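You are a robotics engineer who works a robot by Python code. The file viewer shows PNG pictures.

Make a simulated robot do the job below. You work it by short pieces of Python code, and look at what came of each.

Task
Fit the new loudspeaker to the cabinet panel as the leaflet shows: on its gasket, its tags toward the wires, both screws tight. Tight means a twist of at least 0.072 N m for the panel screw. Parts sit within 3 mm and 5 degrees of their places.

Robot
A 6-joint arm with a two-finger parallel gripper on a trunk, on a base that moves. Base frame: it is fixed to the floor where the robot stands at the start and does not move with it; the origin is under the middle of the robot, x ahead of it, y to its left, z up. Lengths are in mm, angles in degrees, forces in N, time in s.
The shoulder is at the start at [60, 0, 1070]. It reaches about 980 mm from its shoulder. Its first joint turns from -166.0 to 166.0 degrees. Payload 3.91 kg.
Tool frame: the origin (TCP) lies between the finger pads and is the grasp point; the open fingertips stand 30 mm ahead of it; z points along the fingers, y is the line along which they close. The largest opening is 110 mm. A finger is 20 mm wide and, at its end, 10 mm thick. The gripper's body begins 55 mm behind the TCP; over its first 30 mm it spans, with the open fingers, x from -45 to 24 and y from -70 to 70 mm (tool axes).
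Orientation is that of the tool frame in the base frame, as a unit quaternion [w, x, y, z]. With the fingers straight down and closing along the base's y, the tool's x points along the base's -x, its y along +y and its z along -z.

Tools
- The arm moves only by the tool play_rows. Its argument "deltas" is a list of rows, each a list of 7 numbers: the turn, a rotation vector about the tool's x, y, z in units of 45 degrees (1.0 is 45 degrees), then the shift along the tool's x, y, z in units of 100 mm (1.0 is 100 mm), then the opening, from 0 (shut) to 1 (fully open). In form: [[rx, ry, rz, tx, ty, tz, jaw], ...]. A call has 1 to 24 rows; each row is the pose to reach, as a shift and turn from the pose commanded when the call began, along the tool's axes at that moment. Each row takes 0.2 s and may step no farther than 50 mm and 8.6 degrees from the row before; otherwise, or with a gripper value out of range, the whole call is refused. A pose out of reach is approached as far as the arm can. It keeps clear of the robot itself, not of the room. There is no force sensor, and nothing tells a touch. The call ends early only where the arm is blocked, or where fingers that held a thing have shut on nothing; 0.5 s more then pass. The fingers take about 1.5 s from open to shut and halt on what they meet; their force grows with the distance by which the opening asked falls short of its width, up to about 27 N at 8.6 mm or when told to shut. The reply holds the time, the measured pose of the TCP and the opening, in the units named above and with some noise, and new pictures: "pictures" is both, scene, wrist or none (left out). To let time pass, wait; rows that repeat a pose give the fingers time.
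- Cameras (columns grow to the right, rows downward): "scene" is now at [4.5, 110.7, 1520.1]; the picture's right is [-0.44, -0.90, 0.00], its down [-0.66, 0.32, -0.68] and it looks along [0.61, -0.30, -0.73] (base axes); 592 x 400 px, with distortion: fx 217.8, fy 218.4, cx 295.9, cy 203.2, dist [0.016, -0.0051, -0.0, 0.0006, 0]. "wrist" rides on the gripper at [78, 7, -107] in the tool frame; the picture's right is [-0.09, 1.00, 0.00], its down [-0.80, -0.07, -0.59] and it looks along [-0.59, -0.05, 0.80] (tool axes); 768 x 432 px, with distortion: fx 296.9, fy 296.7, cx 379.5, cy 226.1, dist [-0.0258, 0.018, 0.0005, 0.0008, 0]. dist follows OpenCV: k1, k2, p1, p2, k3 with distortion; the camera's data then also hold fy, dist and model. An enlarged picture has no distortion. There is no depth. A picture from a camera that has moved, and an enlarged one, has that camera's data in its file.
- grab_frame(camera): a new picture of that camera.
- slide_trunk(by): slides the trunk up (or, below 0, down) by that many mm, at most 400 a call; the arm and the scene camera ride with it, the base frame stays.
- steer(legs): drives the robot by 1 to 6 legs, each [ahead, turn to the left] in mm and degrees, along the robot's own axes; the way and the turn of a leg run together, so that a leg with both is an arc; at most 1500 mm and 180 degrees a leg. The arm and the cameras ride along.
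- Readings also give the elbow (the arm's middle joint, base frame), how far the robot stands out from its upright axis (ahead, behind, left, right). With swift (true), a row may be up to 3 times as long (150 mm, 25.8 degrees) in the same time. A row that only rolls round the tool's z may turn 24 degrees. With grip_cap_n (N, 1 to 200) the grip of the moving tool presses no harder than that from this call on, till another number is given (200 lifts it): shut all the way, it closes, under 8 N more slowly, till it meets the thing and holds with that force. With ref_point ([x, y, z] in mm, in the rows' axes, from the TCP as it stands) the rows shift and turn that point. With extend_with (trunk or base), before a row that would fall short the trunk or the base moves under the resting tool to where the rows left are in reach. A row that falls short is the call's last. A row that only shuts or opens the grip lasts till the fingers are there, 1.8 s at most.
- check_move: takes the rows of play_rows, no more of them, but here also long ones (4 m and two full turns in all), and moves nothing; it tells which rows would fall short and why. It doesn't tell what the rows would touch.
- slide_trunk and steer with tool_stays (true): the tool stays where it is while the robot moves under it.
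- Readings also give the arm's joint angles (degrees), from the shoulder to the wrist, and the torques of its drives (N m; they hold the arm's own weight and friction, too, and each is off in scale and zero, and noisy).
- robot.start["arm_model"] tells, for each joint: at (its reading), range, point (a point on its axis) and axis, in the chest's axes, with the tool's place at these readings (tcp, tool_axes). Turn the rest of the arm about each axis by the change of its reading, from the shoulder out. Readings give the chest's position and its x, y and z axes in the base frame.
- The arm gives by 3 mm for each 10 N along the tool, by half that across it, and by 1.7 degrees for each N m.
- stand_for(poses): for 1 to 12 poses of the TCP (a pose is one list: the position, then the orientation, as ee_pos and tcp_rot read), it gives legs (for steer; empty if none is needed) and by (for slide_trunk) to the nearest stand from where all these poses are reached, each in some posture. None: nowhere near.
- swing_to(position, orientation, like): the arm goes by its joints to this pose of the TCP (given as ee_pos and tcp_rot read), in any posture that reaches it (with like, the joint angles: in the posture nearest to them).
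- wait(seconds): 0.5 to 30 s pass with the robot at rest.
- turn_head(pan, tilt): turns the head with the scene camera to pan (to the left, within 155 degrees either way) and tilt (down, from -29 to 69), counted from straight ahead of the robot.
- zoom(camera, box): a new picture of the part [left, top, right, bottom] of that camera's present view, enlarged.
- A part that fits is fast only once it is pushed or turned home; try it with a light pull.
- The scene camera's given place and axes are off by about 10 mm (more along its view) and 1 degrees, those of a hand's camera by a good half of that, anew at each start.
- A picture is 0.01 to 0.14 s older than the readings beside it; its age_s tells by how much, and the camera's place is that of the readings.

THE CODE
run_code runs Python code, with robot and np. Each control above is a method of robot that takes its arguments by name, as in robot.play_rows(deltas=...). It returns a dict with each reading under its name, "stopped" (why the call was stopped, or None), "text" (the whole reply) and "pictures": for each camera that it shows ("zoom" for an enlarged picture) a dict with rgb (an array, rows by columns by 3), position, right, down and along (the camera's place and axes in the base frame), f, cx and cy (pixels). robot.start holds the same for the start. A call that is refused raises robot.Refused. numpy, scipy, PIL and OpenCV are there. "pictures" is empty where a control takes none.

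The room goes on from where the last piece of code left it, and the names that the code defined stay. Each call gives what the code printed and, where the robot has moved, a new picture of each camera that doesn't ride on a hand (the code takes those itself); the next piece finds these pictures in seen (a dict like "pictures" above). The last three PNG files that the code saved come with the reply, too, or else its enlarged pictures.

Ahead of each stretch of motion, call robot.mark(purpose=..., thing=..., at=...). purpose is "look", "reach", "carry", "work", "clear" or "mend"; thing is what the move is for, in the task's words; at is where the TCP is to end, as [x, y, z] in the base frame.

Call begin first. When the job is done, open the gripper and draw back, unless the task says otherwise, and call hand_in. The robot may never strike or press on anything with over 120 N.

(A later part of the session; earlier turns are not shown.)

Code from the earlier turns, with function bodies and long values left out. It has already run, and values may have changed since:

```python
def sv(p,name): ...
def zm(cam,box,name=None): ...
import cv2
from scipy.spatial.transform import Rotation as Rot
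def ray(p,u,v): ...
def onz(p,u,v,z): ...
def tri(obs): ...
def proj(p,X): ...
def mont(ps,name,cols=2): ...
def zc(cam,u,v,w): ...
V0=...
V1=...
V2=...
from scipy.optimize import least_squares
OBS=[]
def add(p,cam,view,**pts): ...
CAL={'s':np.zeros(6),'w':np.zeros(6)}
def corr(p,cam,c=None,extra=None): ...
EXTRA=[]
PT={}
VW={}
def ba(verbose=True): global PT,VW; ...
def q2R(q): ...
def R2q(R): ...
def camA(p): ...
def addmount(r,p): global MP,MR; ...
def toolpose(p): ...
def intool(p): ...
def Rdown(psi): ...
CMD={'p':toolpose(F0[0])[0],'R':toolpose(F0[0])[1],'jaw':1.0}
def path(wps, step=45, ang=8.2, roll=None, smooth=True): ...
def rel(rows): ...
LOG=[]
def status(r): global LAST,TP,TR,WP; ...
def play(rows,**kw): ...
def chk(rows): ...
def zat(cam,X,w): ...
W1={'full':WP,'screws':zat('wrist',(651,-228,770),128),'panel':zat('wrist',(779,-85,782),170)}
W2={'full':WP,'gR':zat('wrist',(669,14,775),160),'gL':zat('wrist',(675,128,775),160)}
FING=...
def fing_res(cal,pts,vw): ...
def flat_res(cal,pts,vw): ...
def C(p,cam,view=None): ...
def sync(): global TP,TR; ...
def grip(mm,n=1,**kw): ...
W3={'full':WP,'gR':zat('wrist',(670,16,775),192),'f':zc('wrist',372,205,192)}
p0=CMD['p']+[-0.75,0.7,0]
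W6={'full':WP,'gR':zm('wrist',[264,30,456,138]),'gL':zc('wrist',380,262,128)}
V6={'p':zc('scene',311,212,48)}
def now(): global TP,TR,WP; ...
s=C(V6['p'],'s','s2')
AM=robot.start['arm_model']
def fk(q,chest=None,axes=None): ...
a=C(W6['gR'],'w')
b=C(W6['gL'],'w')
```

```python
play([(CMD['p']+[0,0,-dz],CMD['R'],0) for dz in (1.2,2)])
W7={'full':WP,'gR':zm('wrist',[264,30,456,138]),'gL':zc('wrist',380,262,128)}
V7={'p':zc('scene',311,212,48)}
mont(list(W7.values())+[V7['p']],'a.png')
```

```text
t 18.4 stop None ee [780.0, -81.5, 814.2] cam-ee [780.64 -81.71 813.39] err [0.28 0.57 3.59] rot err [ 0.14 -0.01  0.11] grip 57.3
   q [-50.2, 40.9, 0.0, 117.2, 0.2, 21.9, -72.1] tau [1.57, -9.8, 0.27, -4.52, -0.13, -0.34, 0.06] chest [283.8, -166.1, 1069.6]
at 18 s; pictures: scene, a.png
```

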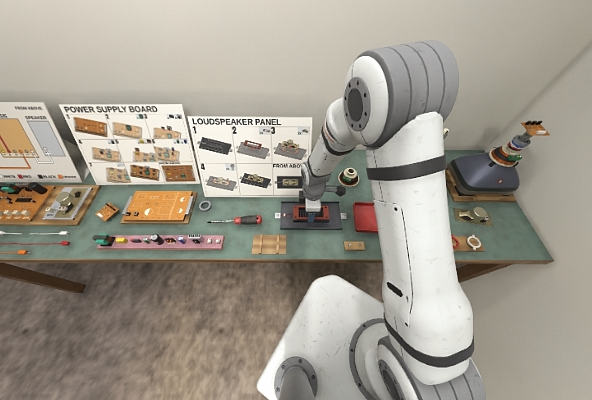

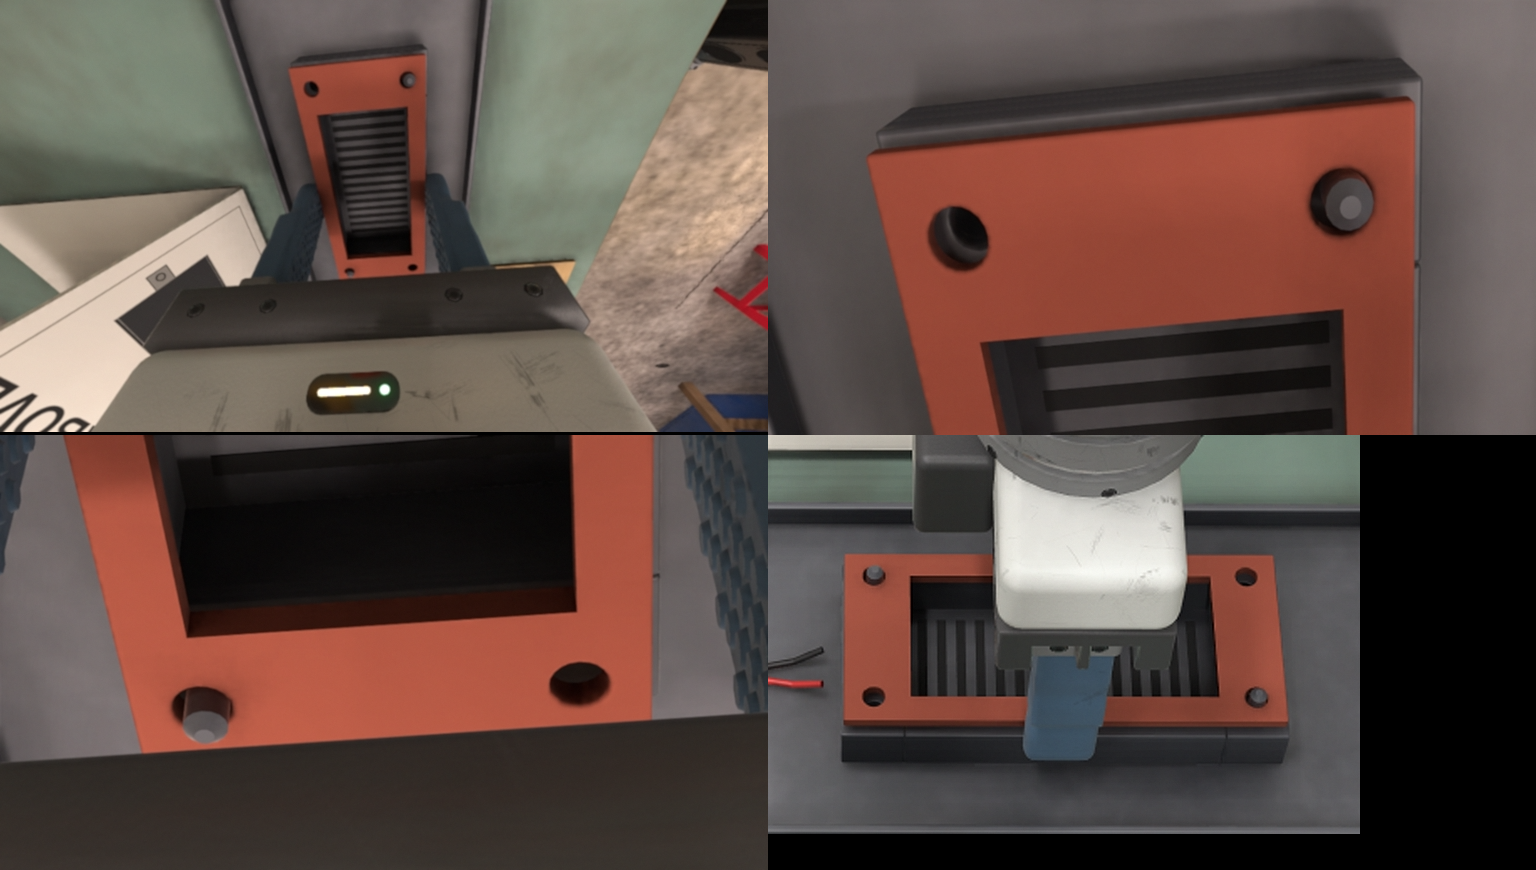

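```python
robot.mark(purpose='clear',thing='gasket',at=[780,-82,850])
p0=CMD['p']+[0,0,4.5]
play([(p0,CMD['R'],0),(p0,CMD['R'],66/110),(p0+[0,0,8],CMD['R'],66/110),(p0+[0,0,30],CMD['R'],66/110)])
W8={'full':WP,'gR':zm('wrist',[284,30,444,120]),'gL':zat('wrist',(784,-26,784),128)}
V8={'p':zc('scene',311,212,48)}
mont(list(W8.values())+[V8['p']],'a.png')
```

```text
t 20.3 stop None ee [780.9, -81.4, 845.1] cam-ee [780.74 -81.78 844.62] err [0.38 0.51 0.32] rot err [0.11 0.12 0.07] grip 66.3
   q [-50.2, 36.8, 0.0, 117.7, 0.1, 25.5, -72.1] tau [1.73, -12.78, 0.64, -7.03, -0.02, 0.09, 0.06] chest [283.3, -167.9, 1069.9]
at 20 s; pictures: scene, a.png
```

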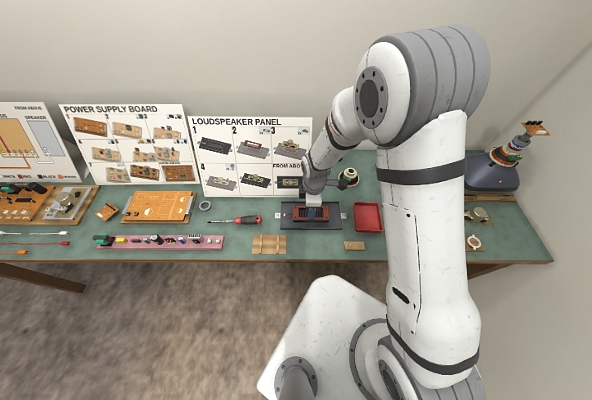

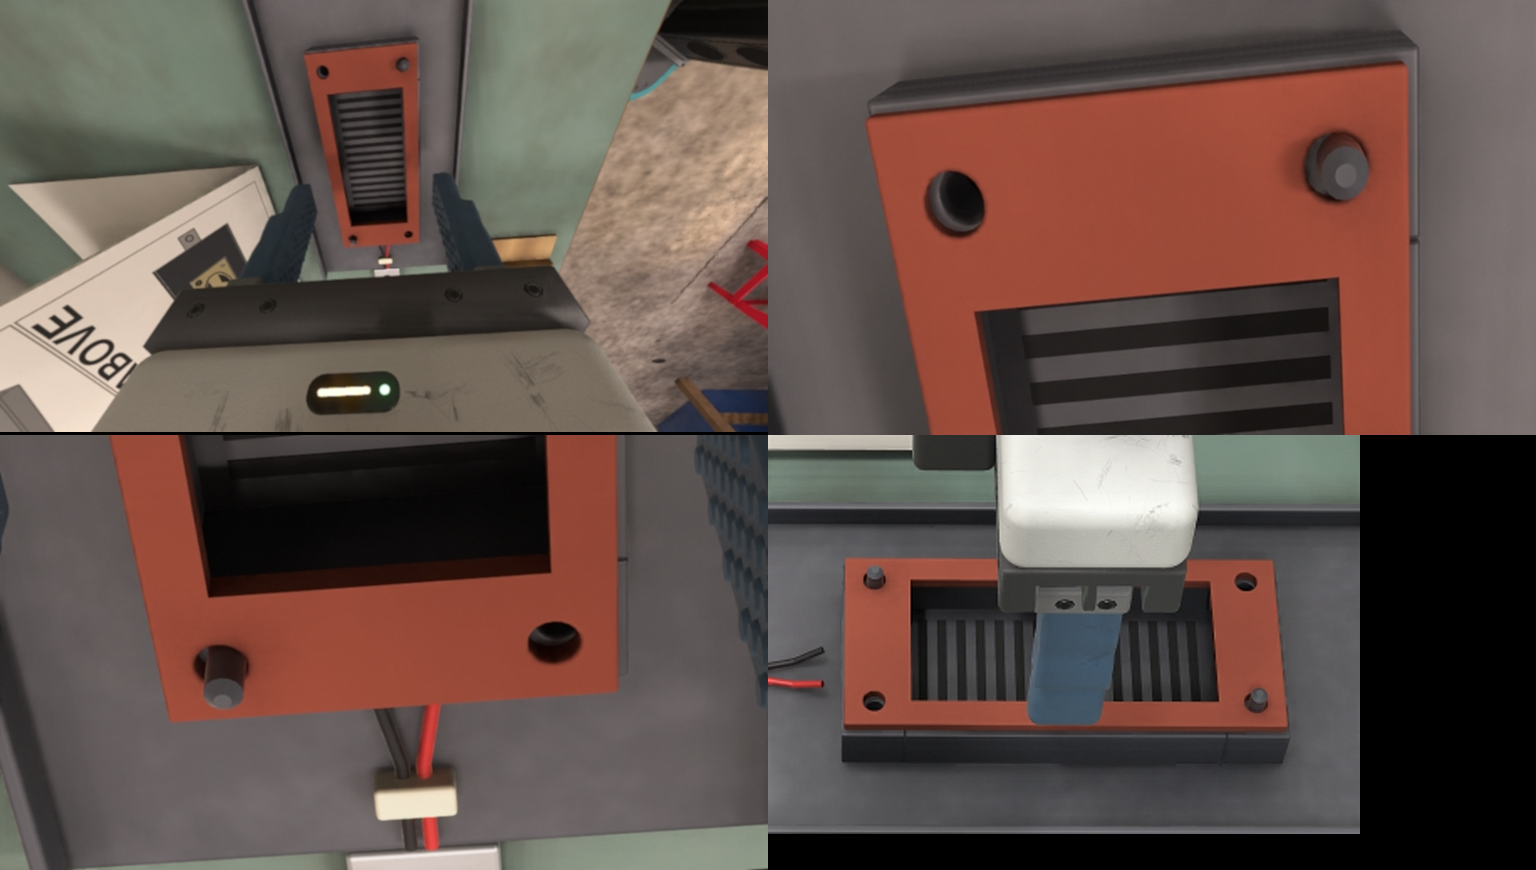

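```python
add(W7['gR'],'w','w7',pB=(583,208),fFR=(108,138),fNR=(654,80)); add(W7['gL'],'w','w7',pA=(205,300))
add(W8['gR'],'w','w8',pB=(577.5,175),fFR=(99,105),fNR=(650,48)); add(W8['gL'],'w','w8',pA=(223,266))
add(V2['panel'],'s','s2',fFR=(506,107),fNR=(521,278),fFL=(75,106),fNL=(74,277)); add(W2['pan'],'w','w2',fFL=(149,218),fNL=(650,167))
add(W1['panel'],'w','w1',fFR=(127,124),fNL=(622,297))
FING+=[(W3['f'],1,-34.6,(124,134)),(W3['f'],-1,-34.6,(158,244)),(W3['f'],1,34.6,(640,92)),(W3['f'],-1,34.6,(635,209))]
def fing_res(cal,pts,vw,show=False):
    E=np.array([onz(corr(intool(p),'w',cal['w']),*uv,30)-(sx*9.7,y,30) for p,sx,y,uv in FING]); sg=np.sign([f[2] for f in FING])
    d=np.mean(E[:,1]*sg)
    if show: print('pad offset',d,E[:,:2].T)
    return list(E[:,0]/.4)+list((E[:,1]-d*sg)/.3)+[(d-.4)/.6]
def touch_res(cal,pts,vw):
    return [(toolpose(W7['gR'])[0][2]+vw['w7'][5]-30-pts['hA'][2])/.3]+[(pts[k][2]-pts['hA'][2])/.2 for k in('fFR','fNR','fFL','fNL')]
EXTRA[:]=[fing_res,flat_res,touch_res]
import inspect
def ba(verbose=True):
    global PT,VW
    names=sorted({o[3] for o in OBS}); views=sorted({o[2] for o in OBS})
    X0=[PT[n] if n in PT else tri([(corr(o[0],o[1]),o[4],o[5]) for o in OBS if o[3]==n])[0] for n in names]
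    x0=np.concatenate([CAL['s'],CAL['w'],np.ravel([VW.get(v,np.zeros(6)) for v in views]),np.ravel(X0)])
    def unpack(x):
        cal={'s':x[:6],'w':x[6:12]}
        vw={v:x[12+6*i:18+6*i] for i,v in enumerate(views)}
        k=12+6*len(views)
        return cal,vw,{n:x[k+3*i:k+3*i+3] for i,n in enumerate(names)}
    def res(x,show=False):
        cal,vw,pts=unpack(x); out=[]; cache={}
        for p,cam,view,n,u,v in OBS:
            if id(p) not in cache: cache[id(p)]=corr(p,cam,cal[cam],vw[view])
            e=proj(cache[id(p)],pts[n])-(u,v); out+=list(e/1.3)
            if show and np.hypot(*e)>3: print('big',view,n,e)
        out+=list(cal['s']/[1,1,1,8,8,12])+list(cal['w']/[.6,.6,.6,5,5,9])
        for v in views:
            out+=list(vw[v]/([.08,.08,.15,2,2,.6] if v in('s0','w0') else [.06,.06,.06,.5,.5,.3] if v[0]=='s' else [.12,.12,.12,.6,.6,.6]))
        for f in EXTRA: out+=list(f(cal,pts,vw))
        return np.array(out)
    s=least_squares(res,x0,loss='soft_l1',f_scale=2)
    cal,VW,P=unpack(s.x); PT.update(P); CAL.update(cal); res(s.x,True)
    Cv=np.linalg.inv(s.jac.T@s.jac); sd=np.sqrt(np.diag(Cv)); sc,_,sp=unpack(sd)
    print('cost',s.cost,'cal',cal,'sd',sc)
    if verbose:
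        for n in names: print(n,PT[n],sp[n])
ba(); fing_res(CAL,PT,VW,True); print(VW)
K=(PT['kFL']+PT['kNR'])/2; d=PT['kNL']-PT['kNR']; kpsi=np.degrees(np.arctan2(d[1],d[0])); print(K,kpsi)
rows=path([((760,-150,890),Rdown(-112),None),((700,-400,915),Rdown(170),None),((715,-630,905),Rdown(100),None),((K[0],K[1],868),Rdown(kpsi),62)],ang=8.4);print(len(rows));chk(rows)
```

```text
cost 26.56982791304333 cal {'s': array([-0.18,  0.32, -0.35, -3.87,  4.25,  3.77]), 'w': array([ -0.83,   0.34,   0.19,   2.93,  -2.39, -12.83])} sd {'s': array([0.12, 0.09, 0.1 , 1.07, 1.89, 1.38]), 'w': array([0.16, 0.14, 0.1 , 0.45, 0.51, 0.66])}
bFL [ 668.82 -193.93  766.98] [0.56 0.53 0.93]
bFR [ 664.86 -263.55  767.05] [0.57 0.59 0.94]
bNL [ 638.87 -192.13  766.91] [0.49 0.5  0.91]
bNR [ 635.23 -262.07  767.  ] [0.59 0.61 0.94]
fFL [813.15 -19.28 783.49] [0.54 0.54 0.54]
fFR [ 806.14 -152.65  783.53] [0.43 0.53 0.53]
fNL [753.93 -15.82 783.39] [0.41 0.48 0.54]
fNR [ 746.65 -149.5   783.49] [0.42 0.5  0.53]
gFL [697.23 127.66 776.85] [0.53 0.63 0.81]
gFR [691.    13.65 776.88] [0.43 0.46 0.81]
gNL [655.35 130.02 776.85] [0.51 0.61 0.81]
gNR [649.16  15.94 776.86] [0.41 0.45 0.81]
hA [762.18 -26.26 783.49] [0.4  0.49 0.5 ]
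hB [ 798.07 -142.56  783.49] [0.51 0.57 0.51]
hang [764.26 113.92 791.16] [1.48 0.71 1.97]
kFL [ 779.31 -653.3   762.21] [1.66 2.15 2.3 ]
kM [ 744.33 -702.34  802.35] [1.77 2.56 2.53]
kNL [ 738.38 -643.29  762.2 ] [1.55 2.09 2.3 ]
kNR [ 711.24 -754.12  762.21] [1.6  2.48 2.31]
pA [804.17 -28.78 794.29] [0.43 0.51 0.64]
pB [ 755.98 -140.36  794.27] [0.39 0.49 0.64]
s1 [ 653.11 -209.83  774.92] [0.51 0.51 0.95]
s2 [ 651.19 -245.94  774.84] [0.56 0.56 1.08]
tip [770.   304.29 766.25] [1.14 1.03 1.36]
pad offset 0.8801827140070374 [[-0.02  0.02  0.22 -0.71  0.04  0.12  0.02 -0.65 -0.06  0.61 -0.11  0.28]
 [-0.69 -0.87  0.88  0.92 -0.89 -0.84  0.7   0.8  -1.35 -0.69  1.07  0.86]]
{'s0': array([-0.03, -0.01,  0.03, -0.7 , -0.02,  0.06]), 's1': array([ 0.02, -0.  , -0.02,  0.08,  0.02, -0.03]), 's2': array([-0.  , -0.  ,  0.01,  0.01, -0.05,  0.01]), 'w0': array([-0.  ,  0.01, -0.02, -0.25, -0.32, -0.03]), 'w1': array([ 0.02, -0.02,  0.02,  0.07, -0.12,  0.39]), 'w2': array([-0.01,  0.06,  0.01,  0.04, -0.21, -0.5 ]), 'w3': array([-0.  ,  0.02, -0.01, -0.19, -0.03,  0.1 ]), 'w5': array([ 0.04,  0.04,  0.01, -0.39,  0.43,  0.11]), 'w7': array([ 0.  , -0.01, -0.07,  0.11, -0.48,  0.15]), 'w8': array([ 0.01, -0.03, -0.01,  0.3 ,  0.5 , -0.2 ])}
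[ 745.27 -703.71  762.21] 76.24240645284523
25
would fall short: row 22, 23, 24 (row 22: joint 6 at its end (1 is at the shoulder); short by 13.0 mm and 140.0 degrees; another posture of the arm reaches the last pose; with extend_with the robot looks for a place from which the rows are in reach)
at 20 s; pictures: scene
```

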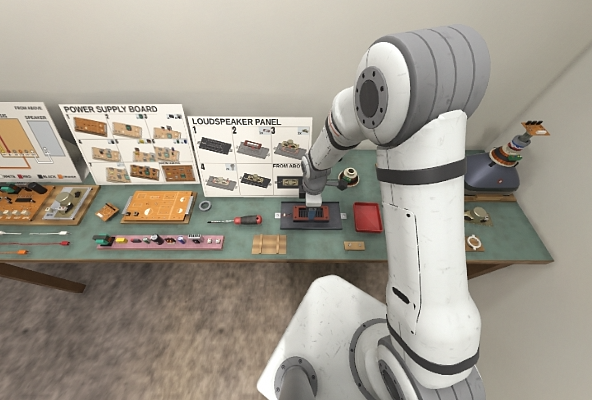

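```python
def rel(rows):
    out=[];prev=np.zeros(3)
    for p,R,j in rows:
        v=np.degrees(Rot.from_matrix(CMD['R'].T@R).as_rotvec()); n=np.linalg.norm(v)
        if n>1e-6: v=min([v+k*360*v/n for k in(-1,0,1)],key=lambda w:np.linalg.norm(w-prev))
        prev=v; out.append(list(map(float,np.concatenate([v/45,CMD['R'].T@(p-CMD['p'])/100,[j]]))))
    return out
chk(rows)
```

```text
every row is in reach
at 20 s; pictures: scene
```

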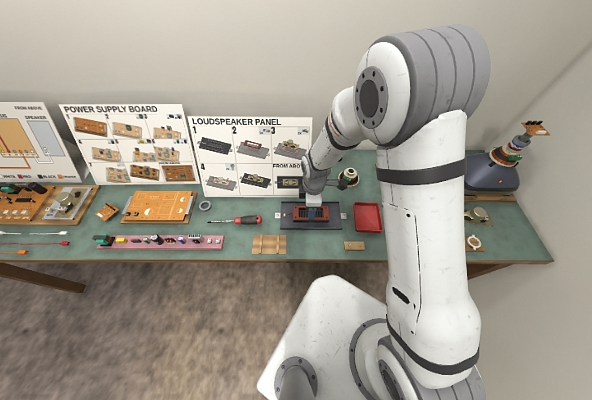

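```python
rows=path([((760,-150,890),Rdown(-120),None),((700,-420,915),Rdown(170),None),((718,-645,900),Rdown(108),None),((K[0],K[1],868),Rdown(kpsi),62)],ang=8.1,smooth=False);print(len(rows))
robot.mark(purpose='reach',thing='new loudspeaker',at=[745,-704,819])
play(rows)
W9={'full':WP,'a':zat('wrist',(PT['kFL']+PT['kNL'])/2,160),'b':zat('wrist',(745,-704,795),160)}
V9={'p':zat('scene',(745,-704,800),80)}
mont(list(W9.values())+[V9['p']],'a.png')
```

```text
24
t 25.7 stop None ee [745.7, -702.2, 868.1] cam-ee [ 745.89 -704.24  865.69] err [ 0.62 -0.53 -2.31] rot err [ 0.28 -0.34 -0.19] grip 63.1
   q [15.5, 53.0, 0.0, 77.0, 0.7, 50.1, 52.9] tau [1.53, -18.0, 0.4, -9.3, -0.08, -0.09, 0.07] chest [282.9, -167.8, 1070.0]
at 26 s; pictures: scene, a.png
```

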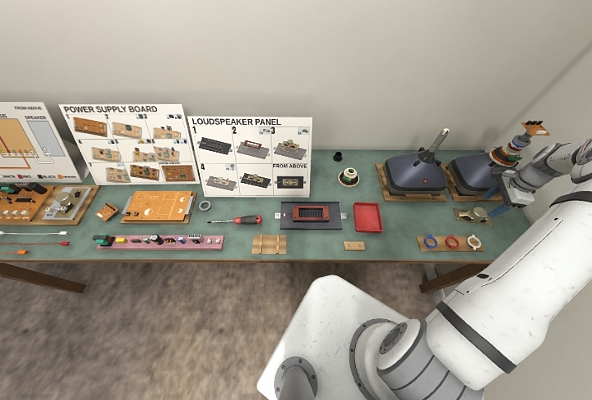

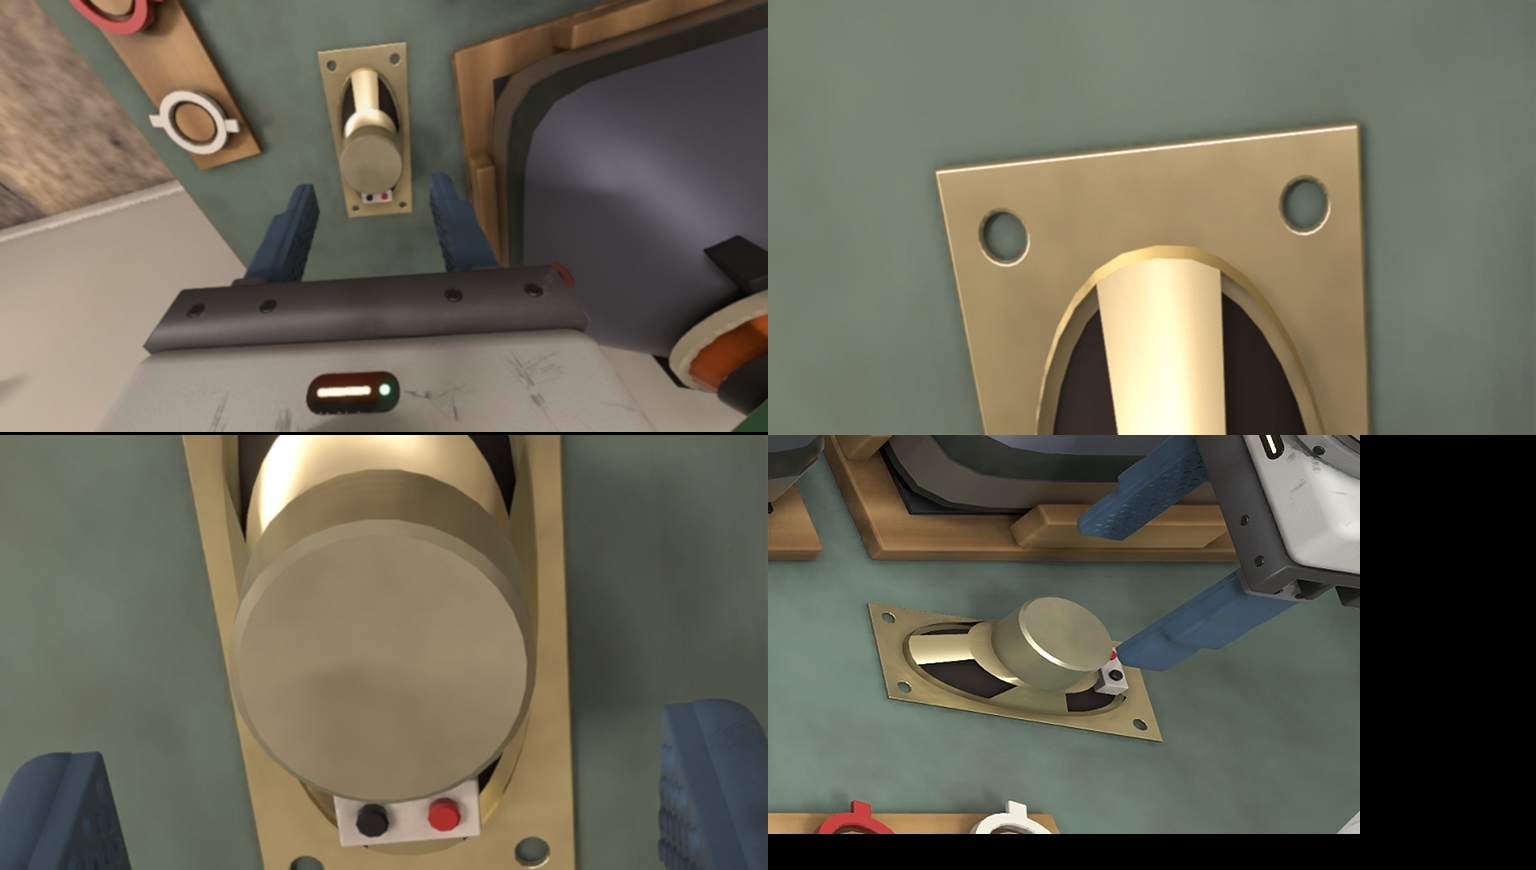

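```python
add(W9['a'],'w','w9',kNL=(236,237),kFL=(536.5,205)); add(W9['b'],'w','w9',kFR=(532,417))
add(V9['p'],'s','s9',kFL=(120.5,183),kNL=(136.5,252),kNR=(372,289)); add(V1['spk'],'s','s1',kFR=(379,101))
ba(False)
for k in('kFL','kNL','kFR','kNR','kM'): print(k,PT[k])
print(VW['w9'])
b=C(W9['b'],'w','w9')
E=np.array([onz(b,*uv,PT['kM'][2]) for uv in[(239,232),(527,228),(381,97),(388,362)]]); print(E)
print(onz(b,230,225,800),onz(b,536,220,800))
K=np.mean([PT[k] for k in('kFL','kNL','kFR','kNR')],0); d=PT['kNL']-PT['kNR']+PT['kFL']-PT['kFR']; kpsi=np.degrees(np.arctan2(d[1],d[0])); print(K,kpsi)
```

```text
cost 27.067208622170863 cal {'s': array([-0.2 ,  0.32, -0.32, -3.71,  4.  ,  3.85]), 'w': array([ -0.83,   0.34,   0.21,   2.93,  -2.36, -12.95])} sd {'s': array([0.11, 0.07, 0.08, 0.98, 1.75, 0.98]), 'w': array([0.15, 0.13, 0.09, 0.45, 0.49, 0.5 ])}
kFL [ 779.14 -653.74  761.49]
kNL [ 738.4  -643.8   761.45]
kFR [ 752.12 -764.66  761.27]
kNR [ 711.16 -754.62  761.47]
kM [ 744.25 -702.83  801.65]
[-0.01 -0.01  0.    0.09  0.02  0.12]
[[ 726.92 -696.2   801.65]
 [ 764.63 -708.77  801.65]
 [ 751.91 -684.77  801.65]
 [ 739.3  -722.48  801.65]]
[ 725.71 -695.48  800.  ] [ 766.04 -708.81  800.  ]
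[ 745.21 -704.21  761.42] 76.24980186085418
at 26 s; pictures: none, as the robot has not moved
```

```python
def aim(p,R,k=0.7):
    e=TP-CMD['p']; er=Rot.from_matrix(TR@CMD['R'].T).as_rotvec()
    return np.array(p)-k*e, Rot.from_rotvec(-k*er).as_matrix()@R
p,R=aim((745.3,-704.0,815.5),Rdown(kpsi))
rows=path([(p,R,54)],step=20)
play(rows+[(p,R,0)],grip_cap_n=200)
W10={'full':WP,'a':zm('wrist',[264,30,456,138]),'b':zc('wrist',378,225,192)}
V10={'p':zat('scene',(745,-704,790),60)}
mont(list(W10.values())+[V10['p']],'a.png')
```

```text
t 28.1 stop None ee [744.9, -702.8, 814.3] cam-ee [ 746.12 -704.23  814.53] err [ 1.25 -0.6  -2.59] rot err [ 0.02  0.19 -0.28] grip 42.1
   q [15.2, 57.8, 0.0, 76.6, -0.4, 45.9, 53.7] tau [1.64, -18.19, 0.96, -9.39, 0.11, 0.12, 0.1] chest [283.1, -167.9, 1070.0]
at 28 s; pictures: scene, a.png
```

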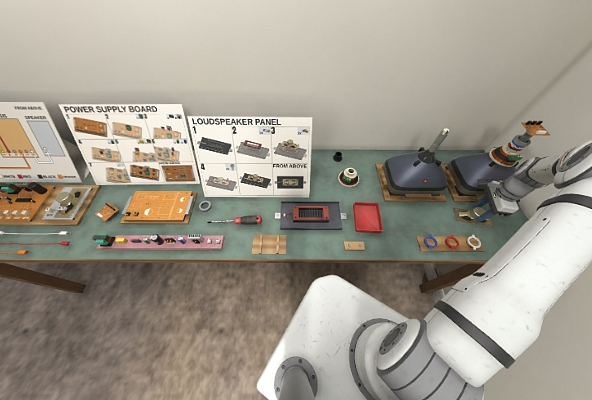

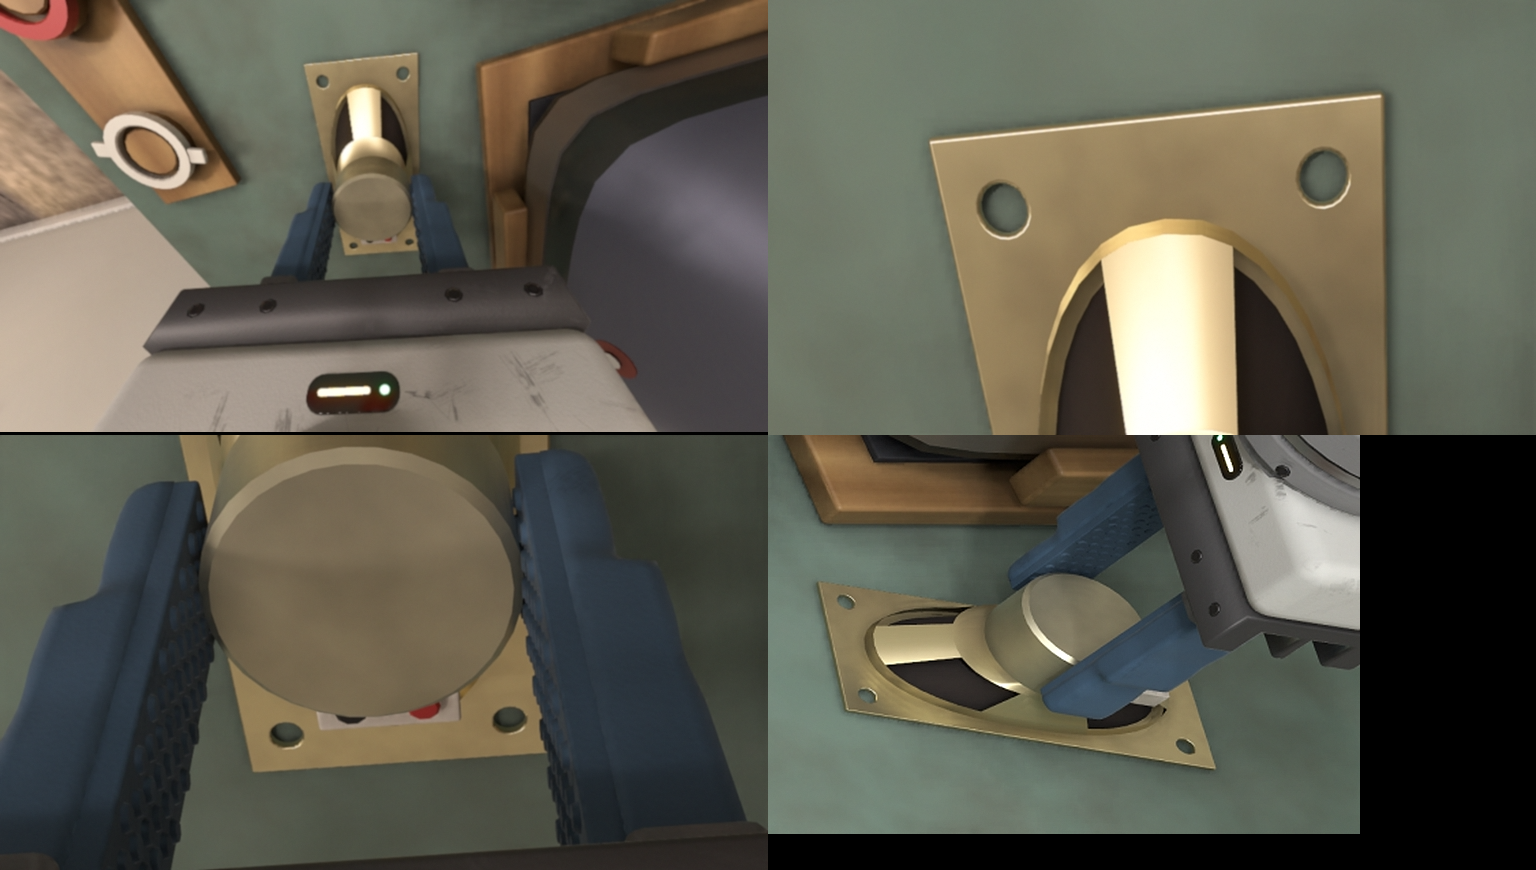

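```python
PC=np.mean([PT[k] for k in('hA','hB','pA','pB')],0); d=PT['pB']-PT['hA']+PT['hB']-PT['pA']; ppsi=np.degrees(np.arctan2(d[1],d[0])); print(PC,ppsi)
a=corr(intool(W10['a']),'w');b=corr(intool(W10['b']),'w')
H=np.array([onz(a,236,210,53.1),onz(a,556,178,53.1),onz(b,287,299,53.1),onz(b,509.5,284,53.1)]);print(H,H.mean(0))
robot.mark(purpose='carry',thing='new loudspeaker',at=[780,-84,841])
p0=CMD['p']
r1=path([(p0+[-3,3,25],None,None),((715,-645,880),Rdown(100),None),((700,-420,895),Rdown(170),None)],ang=8.3,step=35,smooth=False)
sv_=dict(CMD); CMD.update(p=r1[-1][0],R=r1[-1][1])
r2=path([((755,-170,885),Rdown(-120),None),((778,-95,870),Rdown(ppsi-3),None),((PC[0],PC[1],855),Rdown(ppsi),None)],ang=8.3,step=35,smooth=False)
CMD.update(sv_); rows=[(p0+[0,0,8],CMD['R'],0)]+r1+r2; print(len(rows)); 
play(rows[:-3]); play(path([((PC[0],PC[1],855),Rdown(ppsi),None)],step=25))
W11={'full':WP,'a':zm('wrist',[264,30,456,138]),'b':zc('wrist',378,225,192)}
V11={'p':zc('scene',311,212,48)}
mont(list(W11.values())+[V11['p']],'a.png')
```

```text
[780.05 -84.59 788.9 ] -93.11780526307034
[[ 56.41 -20.91  53.1 ]
 [ 56.45  21.19  53.1 ]
 [-57.35 -20.59  53.1 ]
 [-57.58  21.32  53.1 ]] [-0.52  0.25 53.1 ]
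26
t 33.2 stop None ee [760.5, -155.9, 881.9] cam-ee [ 762.34 -155.51  880.94] err [ 3.79  2.93 -1.75] rot err [ 0.43 -0.05 -0.04] grip 42.1
   q [-41.2, 29.3, 0.0, 123.9, 0.7, 26.7, -58.3] tau [1.45, -11.71, 0.35, -7.09, -0.04, 0.09, 0.14] chest [283.2, -168.1, 1069.9]
t 34.9 stop None ee [780.0, -84.6, 854.0] cam-ee [780.57 -83.91 853.38] err [ 0.52  0.67 -1.62] rot err [ 0.42 -0.04 -0.06] grip 42.1
   q [-49.8, 35.6, 0.0, 117.9, 0.9, 26.3, -73.0] tau [1.17, -13.47, 0.61, -6.52, -0.18, -0.13, 0.2] chest [283.2, -167.7, 1069.9]
at 35 s; pictures: scene, a.png
```

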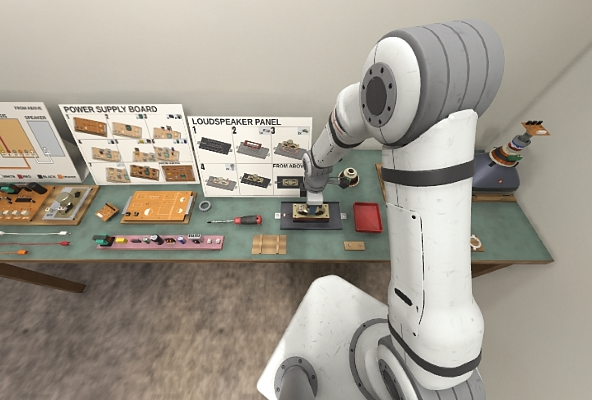

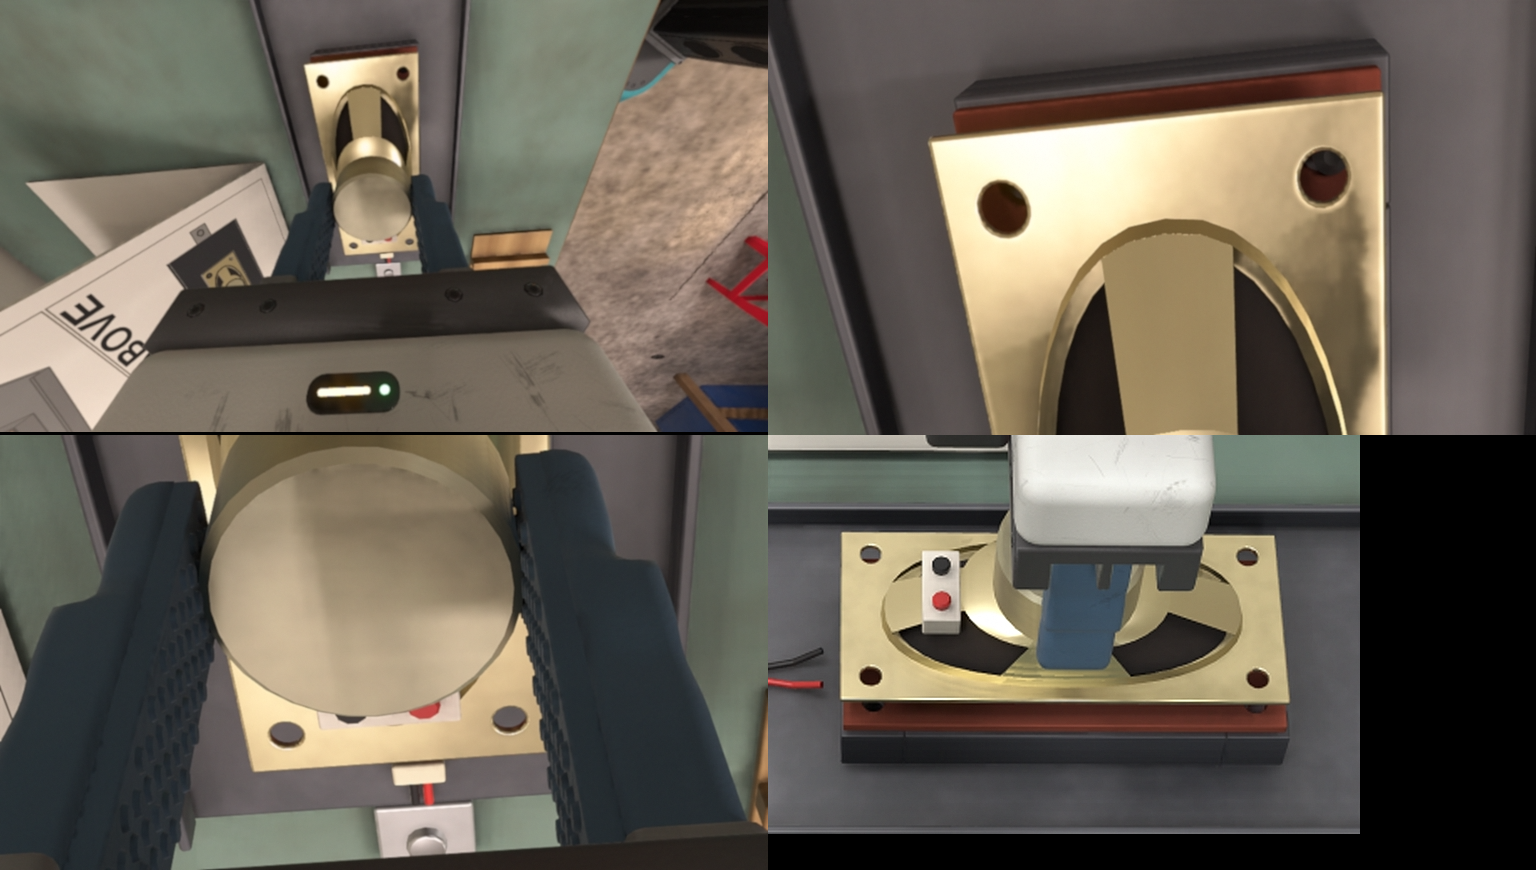

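```python
add(W11['a'],'w','w11',pB=(559,159),fFR=(186,101),fNR=(622,55)); add(V11['p'],'s','s11',fNL=(73.5,301),fNR=(520.5,302)); ba(False)
a=C(W11['a'],'w','w11');b=C(W11['b'],'w','w11');s=C(V11['p'],'s','s11');print(VW['w11'],VW['s11'])
for (n,o),h in zip(dict(hB=[(a,236,210),(s,479,121.5)],pB=[(a,556,178),(s,489.5,243)],pA=[(b,287,299),(s,102.5,118.5)],hA=[(b,509.5,284),(s,102.5,240.5)]).items(),H):
    X,e=tri(o); print(n,X,e,'offset',X-PT[n], onz(*o[0],(TP+TR@h)[2])-PT[n])
```

```text
big w11 pB [ 3.09 -1.51]
cost 33.47458700658365 cal {'s': array([-0.19,  0.32, -0.32, -3.72,  4.18,  3.9 ]), 'w': array([ -0.82,   0.34,   0.21,   2.92,  -2.35, -12.88])} sd {'s': array([0.11, 0.07, 0.07, 0.97, 1.71, 0.97]), 'w': array([0.15, 0.13, 0.09, 0.44, 0.49, 0.49])}
[-0.02 -0.11  0.03  0.52 -0.3   0.1 ] [-0.01 -0.   -0.01 -0.02 -0.03  0.02]
hB [ 799.07 -141.44  801.17] [0.13, 0.13] offset [ 1.26  1.14 17.69] [ 1.42  1.28 16.39]
pB [ 757.3  -139.2   801.11] [0.11, 0.11] offset [1.46 1.1  6.88] [1.34 1.25 5.63]
pA [805.56 -27.53 800.99] [0.51, 0.51] offset [1.56 1.29 6.74] [1.16 1.14 6.46]
hA [763.61 -25.28 801.15] [0.39, 0.39] offset [ 1.61  1.02 17.68] [ 1.3   1.08 17.23]
at 35 s; pictures: none, as the robot has not moved
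```

```python
p0=CMD['p']+[-1.4,-1.3,0]
play([(p0+[0,0,-dz],CMD['R'],0) for dz in (1.5,3.5,5.5,8,10.5,12.5,13.3)])
W12={'full':WP,'a':zm('wrist',[264,30,456,138]),'b':zc('wrist',378,225,192)}
V12={'p':zc('scene',311,212,48)}
mont(list(W12.values())+[V12['p']],'a.png')
```

```text
t 36.4 stop None ee [779.6, -84.9, 843.3] cam-ee [779.07 -84.58 842.17] err [0.42 1.31 0.47] rot err [ 0.33 -0.11 -0.03] grip 42.1
   q [-49.7, 36.8, 0.0, 118.3, 0.6, 24.6, -72.8] tau [1.3, -13.28, 0.41, -6.19, -0.1, 0.08, 0.12] chest [283.1, -167.8, 1070.0]
at 36 s; pictures: scene, a.png
```

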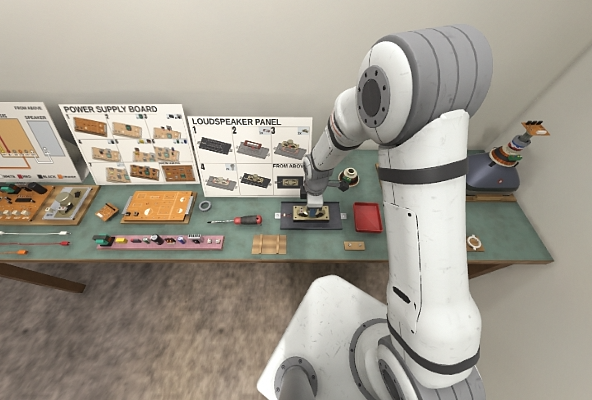

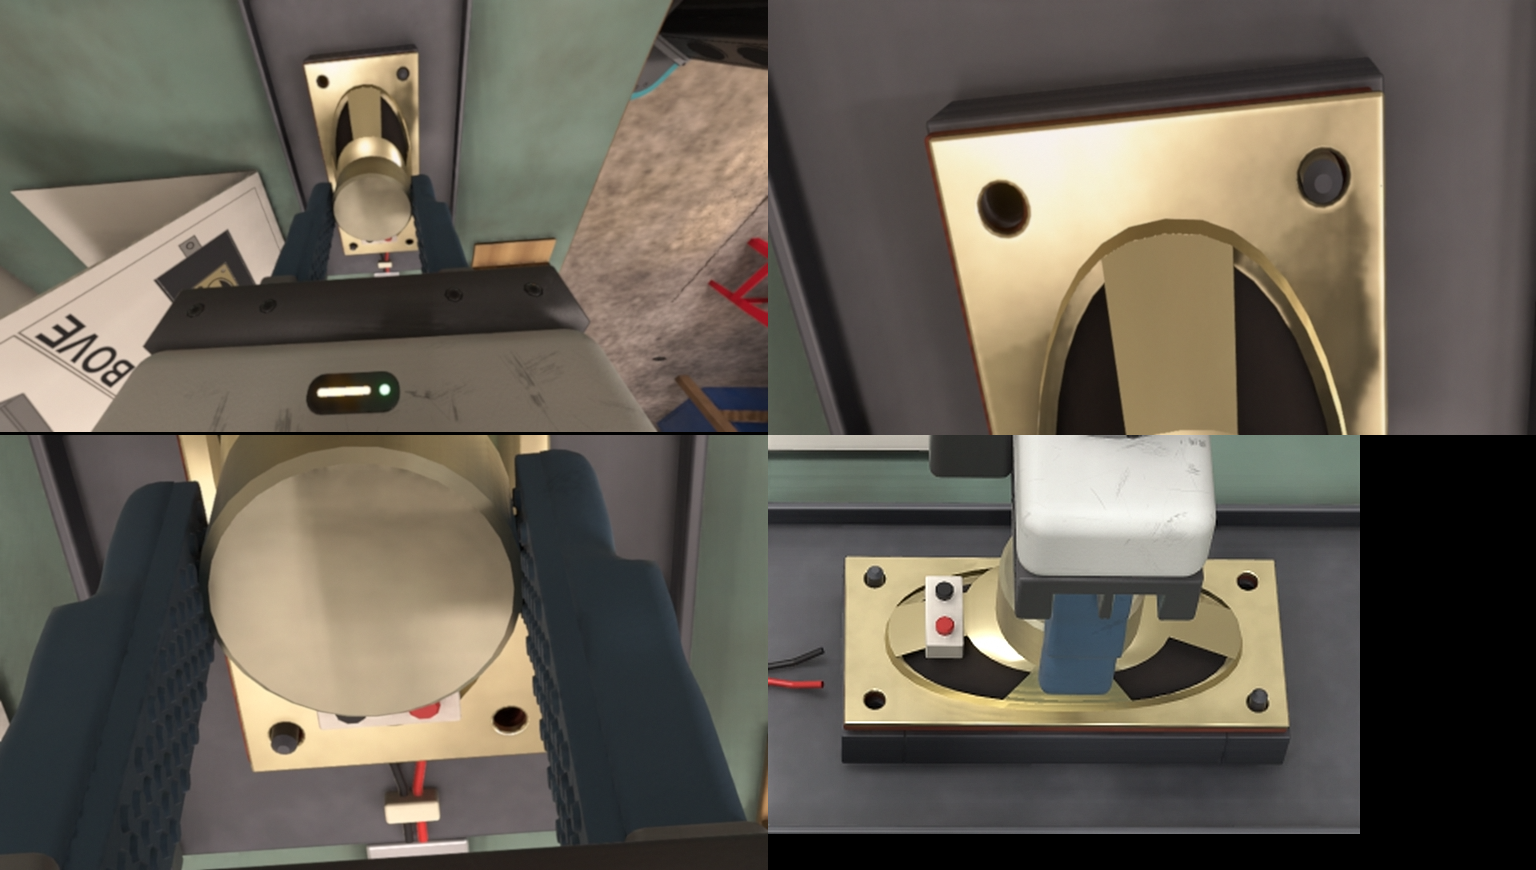

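```python
play([(CMD['p']+[0,0,-1.5],CMD['R'],0)])
robot.mark(purpose='clear',thing='new loudspeaker',at=[779,-85,870])
p0=CMD['p']+[0,0,1.5]
play([(p0,CMD['R'],0),(p0,CMD['R'],54/110),(p0+[0,0,8],CMD['R'],54/110),(p0+[0,0,29],CMD['R'],54/110)])
W13={'a':zat('wrist',(777,-141,788),128),'b':zat('wrist',(783,-35,788),128)}
robot.mark(purpose='reach',thing='panel screw',at=[653,-210,800])
play(path([((735,-130,880),Rdown(280),44),((665,-198,850),Rdown(302),24),((653.1,-209.8,822),Rdown(310),22)],step=35))
W14={'full':WP,'a':zat('wrist',PT['s1'],128)}
V14={'p':zc('scene',311,212,48),'s':zc('scene',354,245,36)}
mont(list(W13.values())+list(W14.values()),'a.png'); mont(list(V14.values()),'b.png')
```

```text
t 36.8 stop None ee [779.3, -84.9, 843.0] cam-ee [778.75 -84.55 841.86] err [0.1  1.33 1.66] rot err [ 0.23 -0.23  0.01] grip 42.1
   q [-49.8, 36.8, 0.0, 118.3, 0.3, 24.5, -72.5] tau [1.38, -10.9, 0.5, -4.46, -0.04, 0.27, 0.12] chest [282.8, -167.8, 1070.1]
t 38.3 stop None ee [779.0, -86.9, 872.2] cam-ee [778.84 -85.96 870.8 ] err [ 0.19 -0.07  0.1 ] rot err [ 0.33 -0.29  0.08] grip 54.2
   q [-49.7, 33.1, 0.0, 118.6, 0.3, 28.0, -72.7] tau [1.58, -12.5, 0.41, -7.08, -0.14, 0.13, 0.13] chest [283.4, -167.8, 1069.9]
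t 40.3 stop None ee [654.3, -209.0, 822.3] cam-ee [ 653.78 -209.    821.93] err [ 0.68  0.8  -0.07] rot err [ 0.51 -0.19  0.15] grip 23.0
   q [-33.7, 31.6, 0.0, 142.1, 3.5, 6.2, -135.1] tau [1.37, -10.12, 0.71, -3.32, -0.1, 0.04, 0.17] chest [283.1, -167.9, 1069.9]
at 40 s; pictures: scene, a.png, b.png
```

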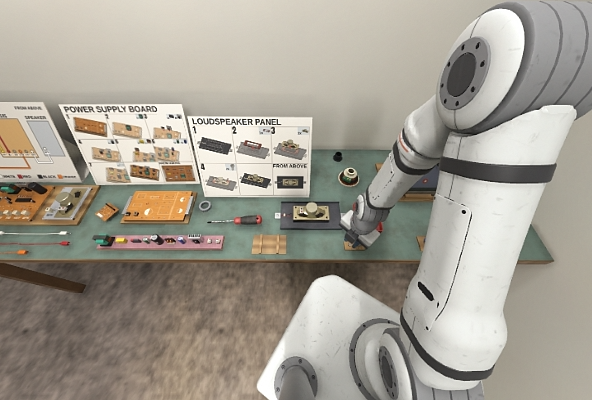

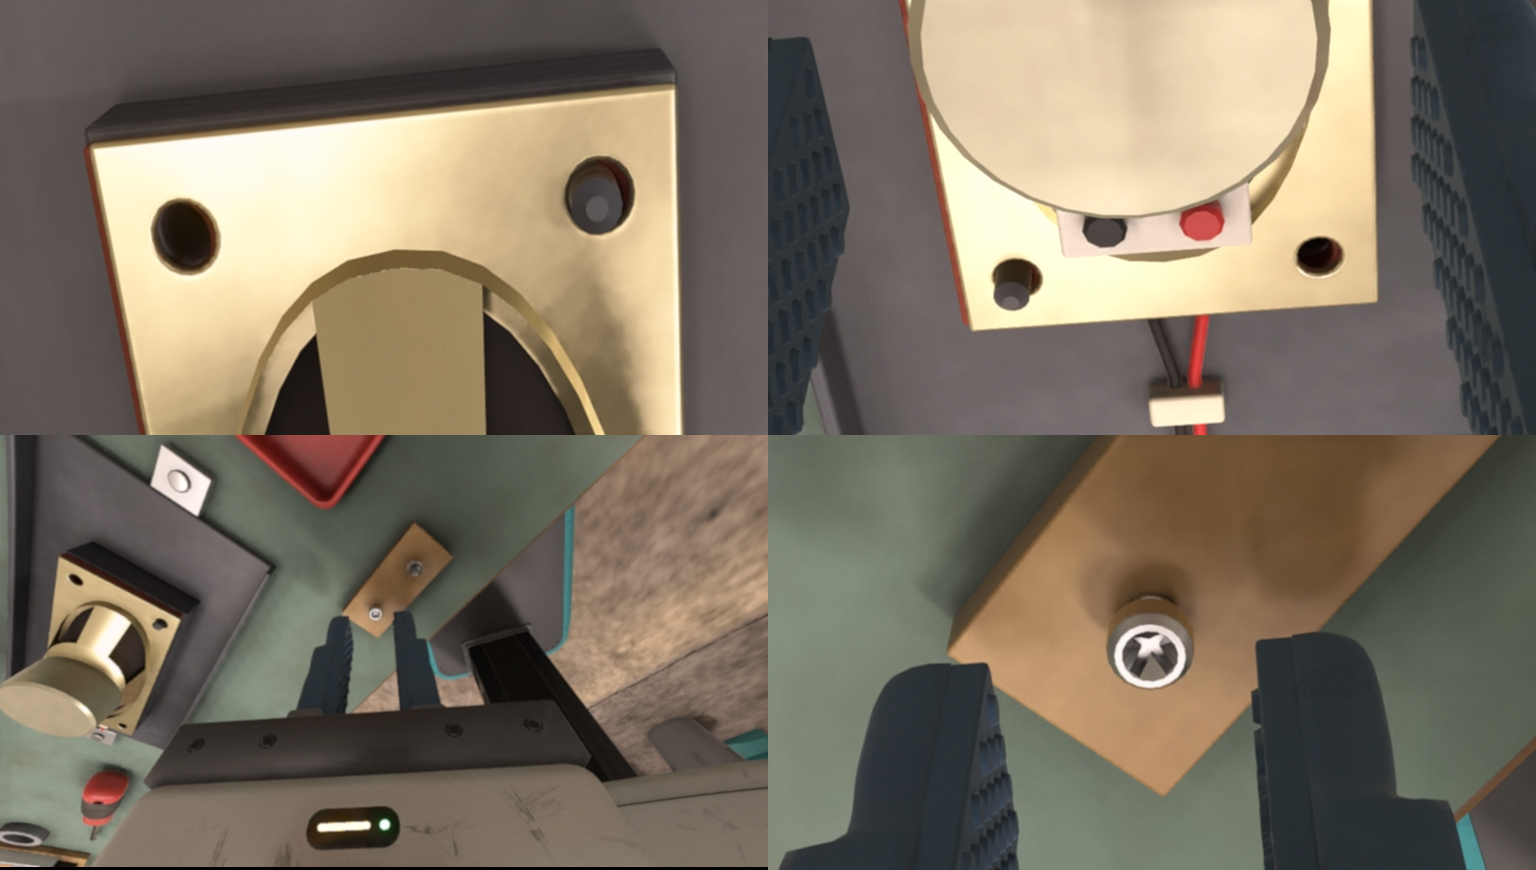

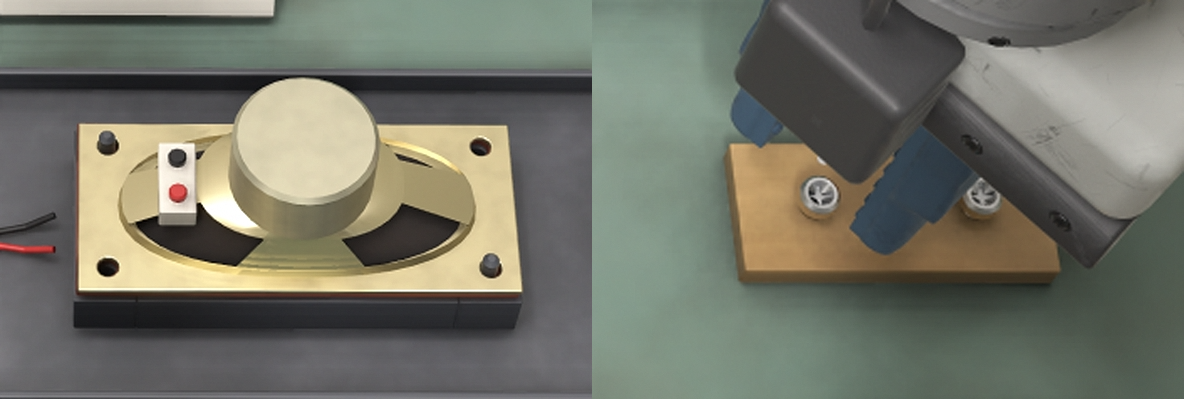

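```python
W14['b']=zat('wrist',PT['s2'],128); W14['c']=zat('wrist',(777,-141,788),170)
add(W14['a'],'w','w14',s1=(382,219),bFL=(180,216),bNL=(397,361))
add(W13['a'],'w','w13',pB=(597,208),fFR=(85,131),fNR=(677,68),qB=(185.5,237)); add(W13['b'],'w','w13',pA=(243,302),qA=(552,257),tNL=(484,243),tFL=(295,257))
add(V14['p'],'s','s14',qA=(107.5,266),qB=(481,146.5),pA=(106,135),pB=(491,258),tNL=(158.5,211),tFL=(158.5,143)); add(V14['s'],'s','s14',s1=(228,193),bFL=(137,144),bNL=(151,271))
ba(False)
for k in('s1','s2','bFL','hA','hB','qA','qB','pA','pB','tNL','tFL'): print(k,PT[k])
print(VW['w14'])
a=C(W14['a'],'w','w14'); print(np.linalg.norm(onz(a,339,212,773.5)-onz(a,426,208,773.5)))
p=C(V0['screws'],'s','s0')
im=p['rgb'][165:230,215:275].copy(); im=cv2.resize(im,None,fx=8,fy=8,interpolation=cv2.INTER_CUBIC)
for z in range(766,777):
    u,v=proj(p,[PT['s1'][0]-4.7*.9,PT['s1'][1]+4.7*.44,z]); u=int((u-215+.5)*8);v=int((v-165+.5)*8); cv2.line(im,(u-5,v),(u+5,v),(255,0,0),1); cv2.putText(im,str(z),(u+130,v+4),0,.4,(255,0,0),1)
mont([im,W14['b'],W14['c']],'a.png')
```

```text
big w11 pB [ 2.91 -1.35]
cost 37.41308778700462 cal {'s': array([-0.2 ,  0.31, -0.34, -3.62,  4.28,  4.02]), 'w': array([ -0.8 ,   0.34,   0.23,   2.91,  -2.27, -12.98])} sd {'s': array([0.11, 0.07, 0.07, 0.95, 1.66, 0.93]), 'w': array([0.15, 0.13, 0.09, 0.43, 0.47, 0.48])}
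s1 [ 652.84 -209.75  774.87]
s2 [ 650.96 -245.86  774.63]
bFL [ 668.49 -193.85  766.83]
hA [761.97 -26.25 783.39]
hB [ 797.79 -142.53  783.39]
qA [761.39 -26.69 789.42]
qB [ 796.98 -142.86  790.07]
pA [803.98 -28.75 794.16]
pB [ 755.84 -140.24  794.14]
tNL [769.82 -42.27 805.84]
tFL [793.61 -43.56 805.75]
[-0.01 -0.01 -0.    0.07 -0.08 -0.01]
9.011248943724743
at 40 s; pictures: a.png
```

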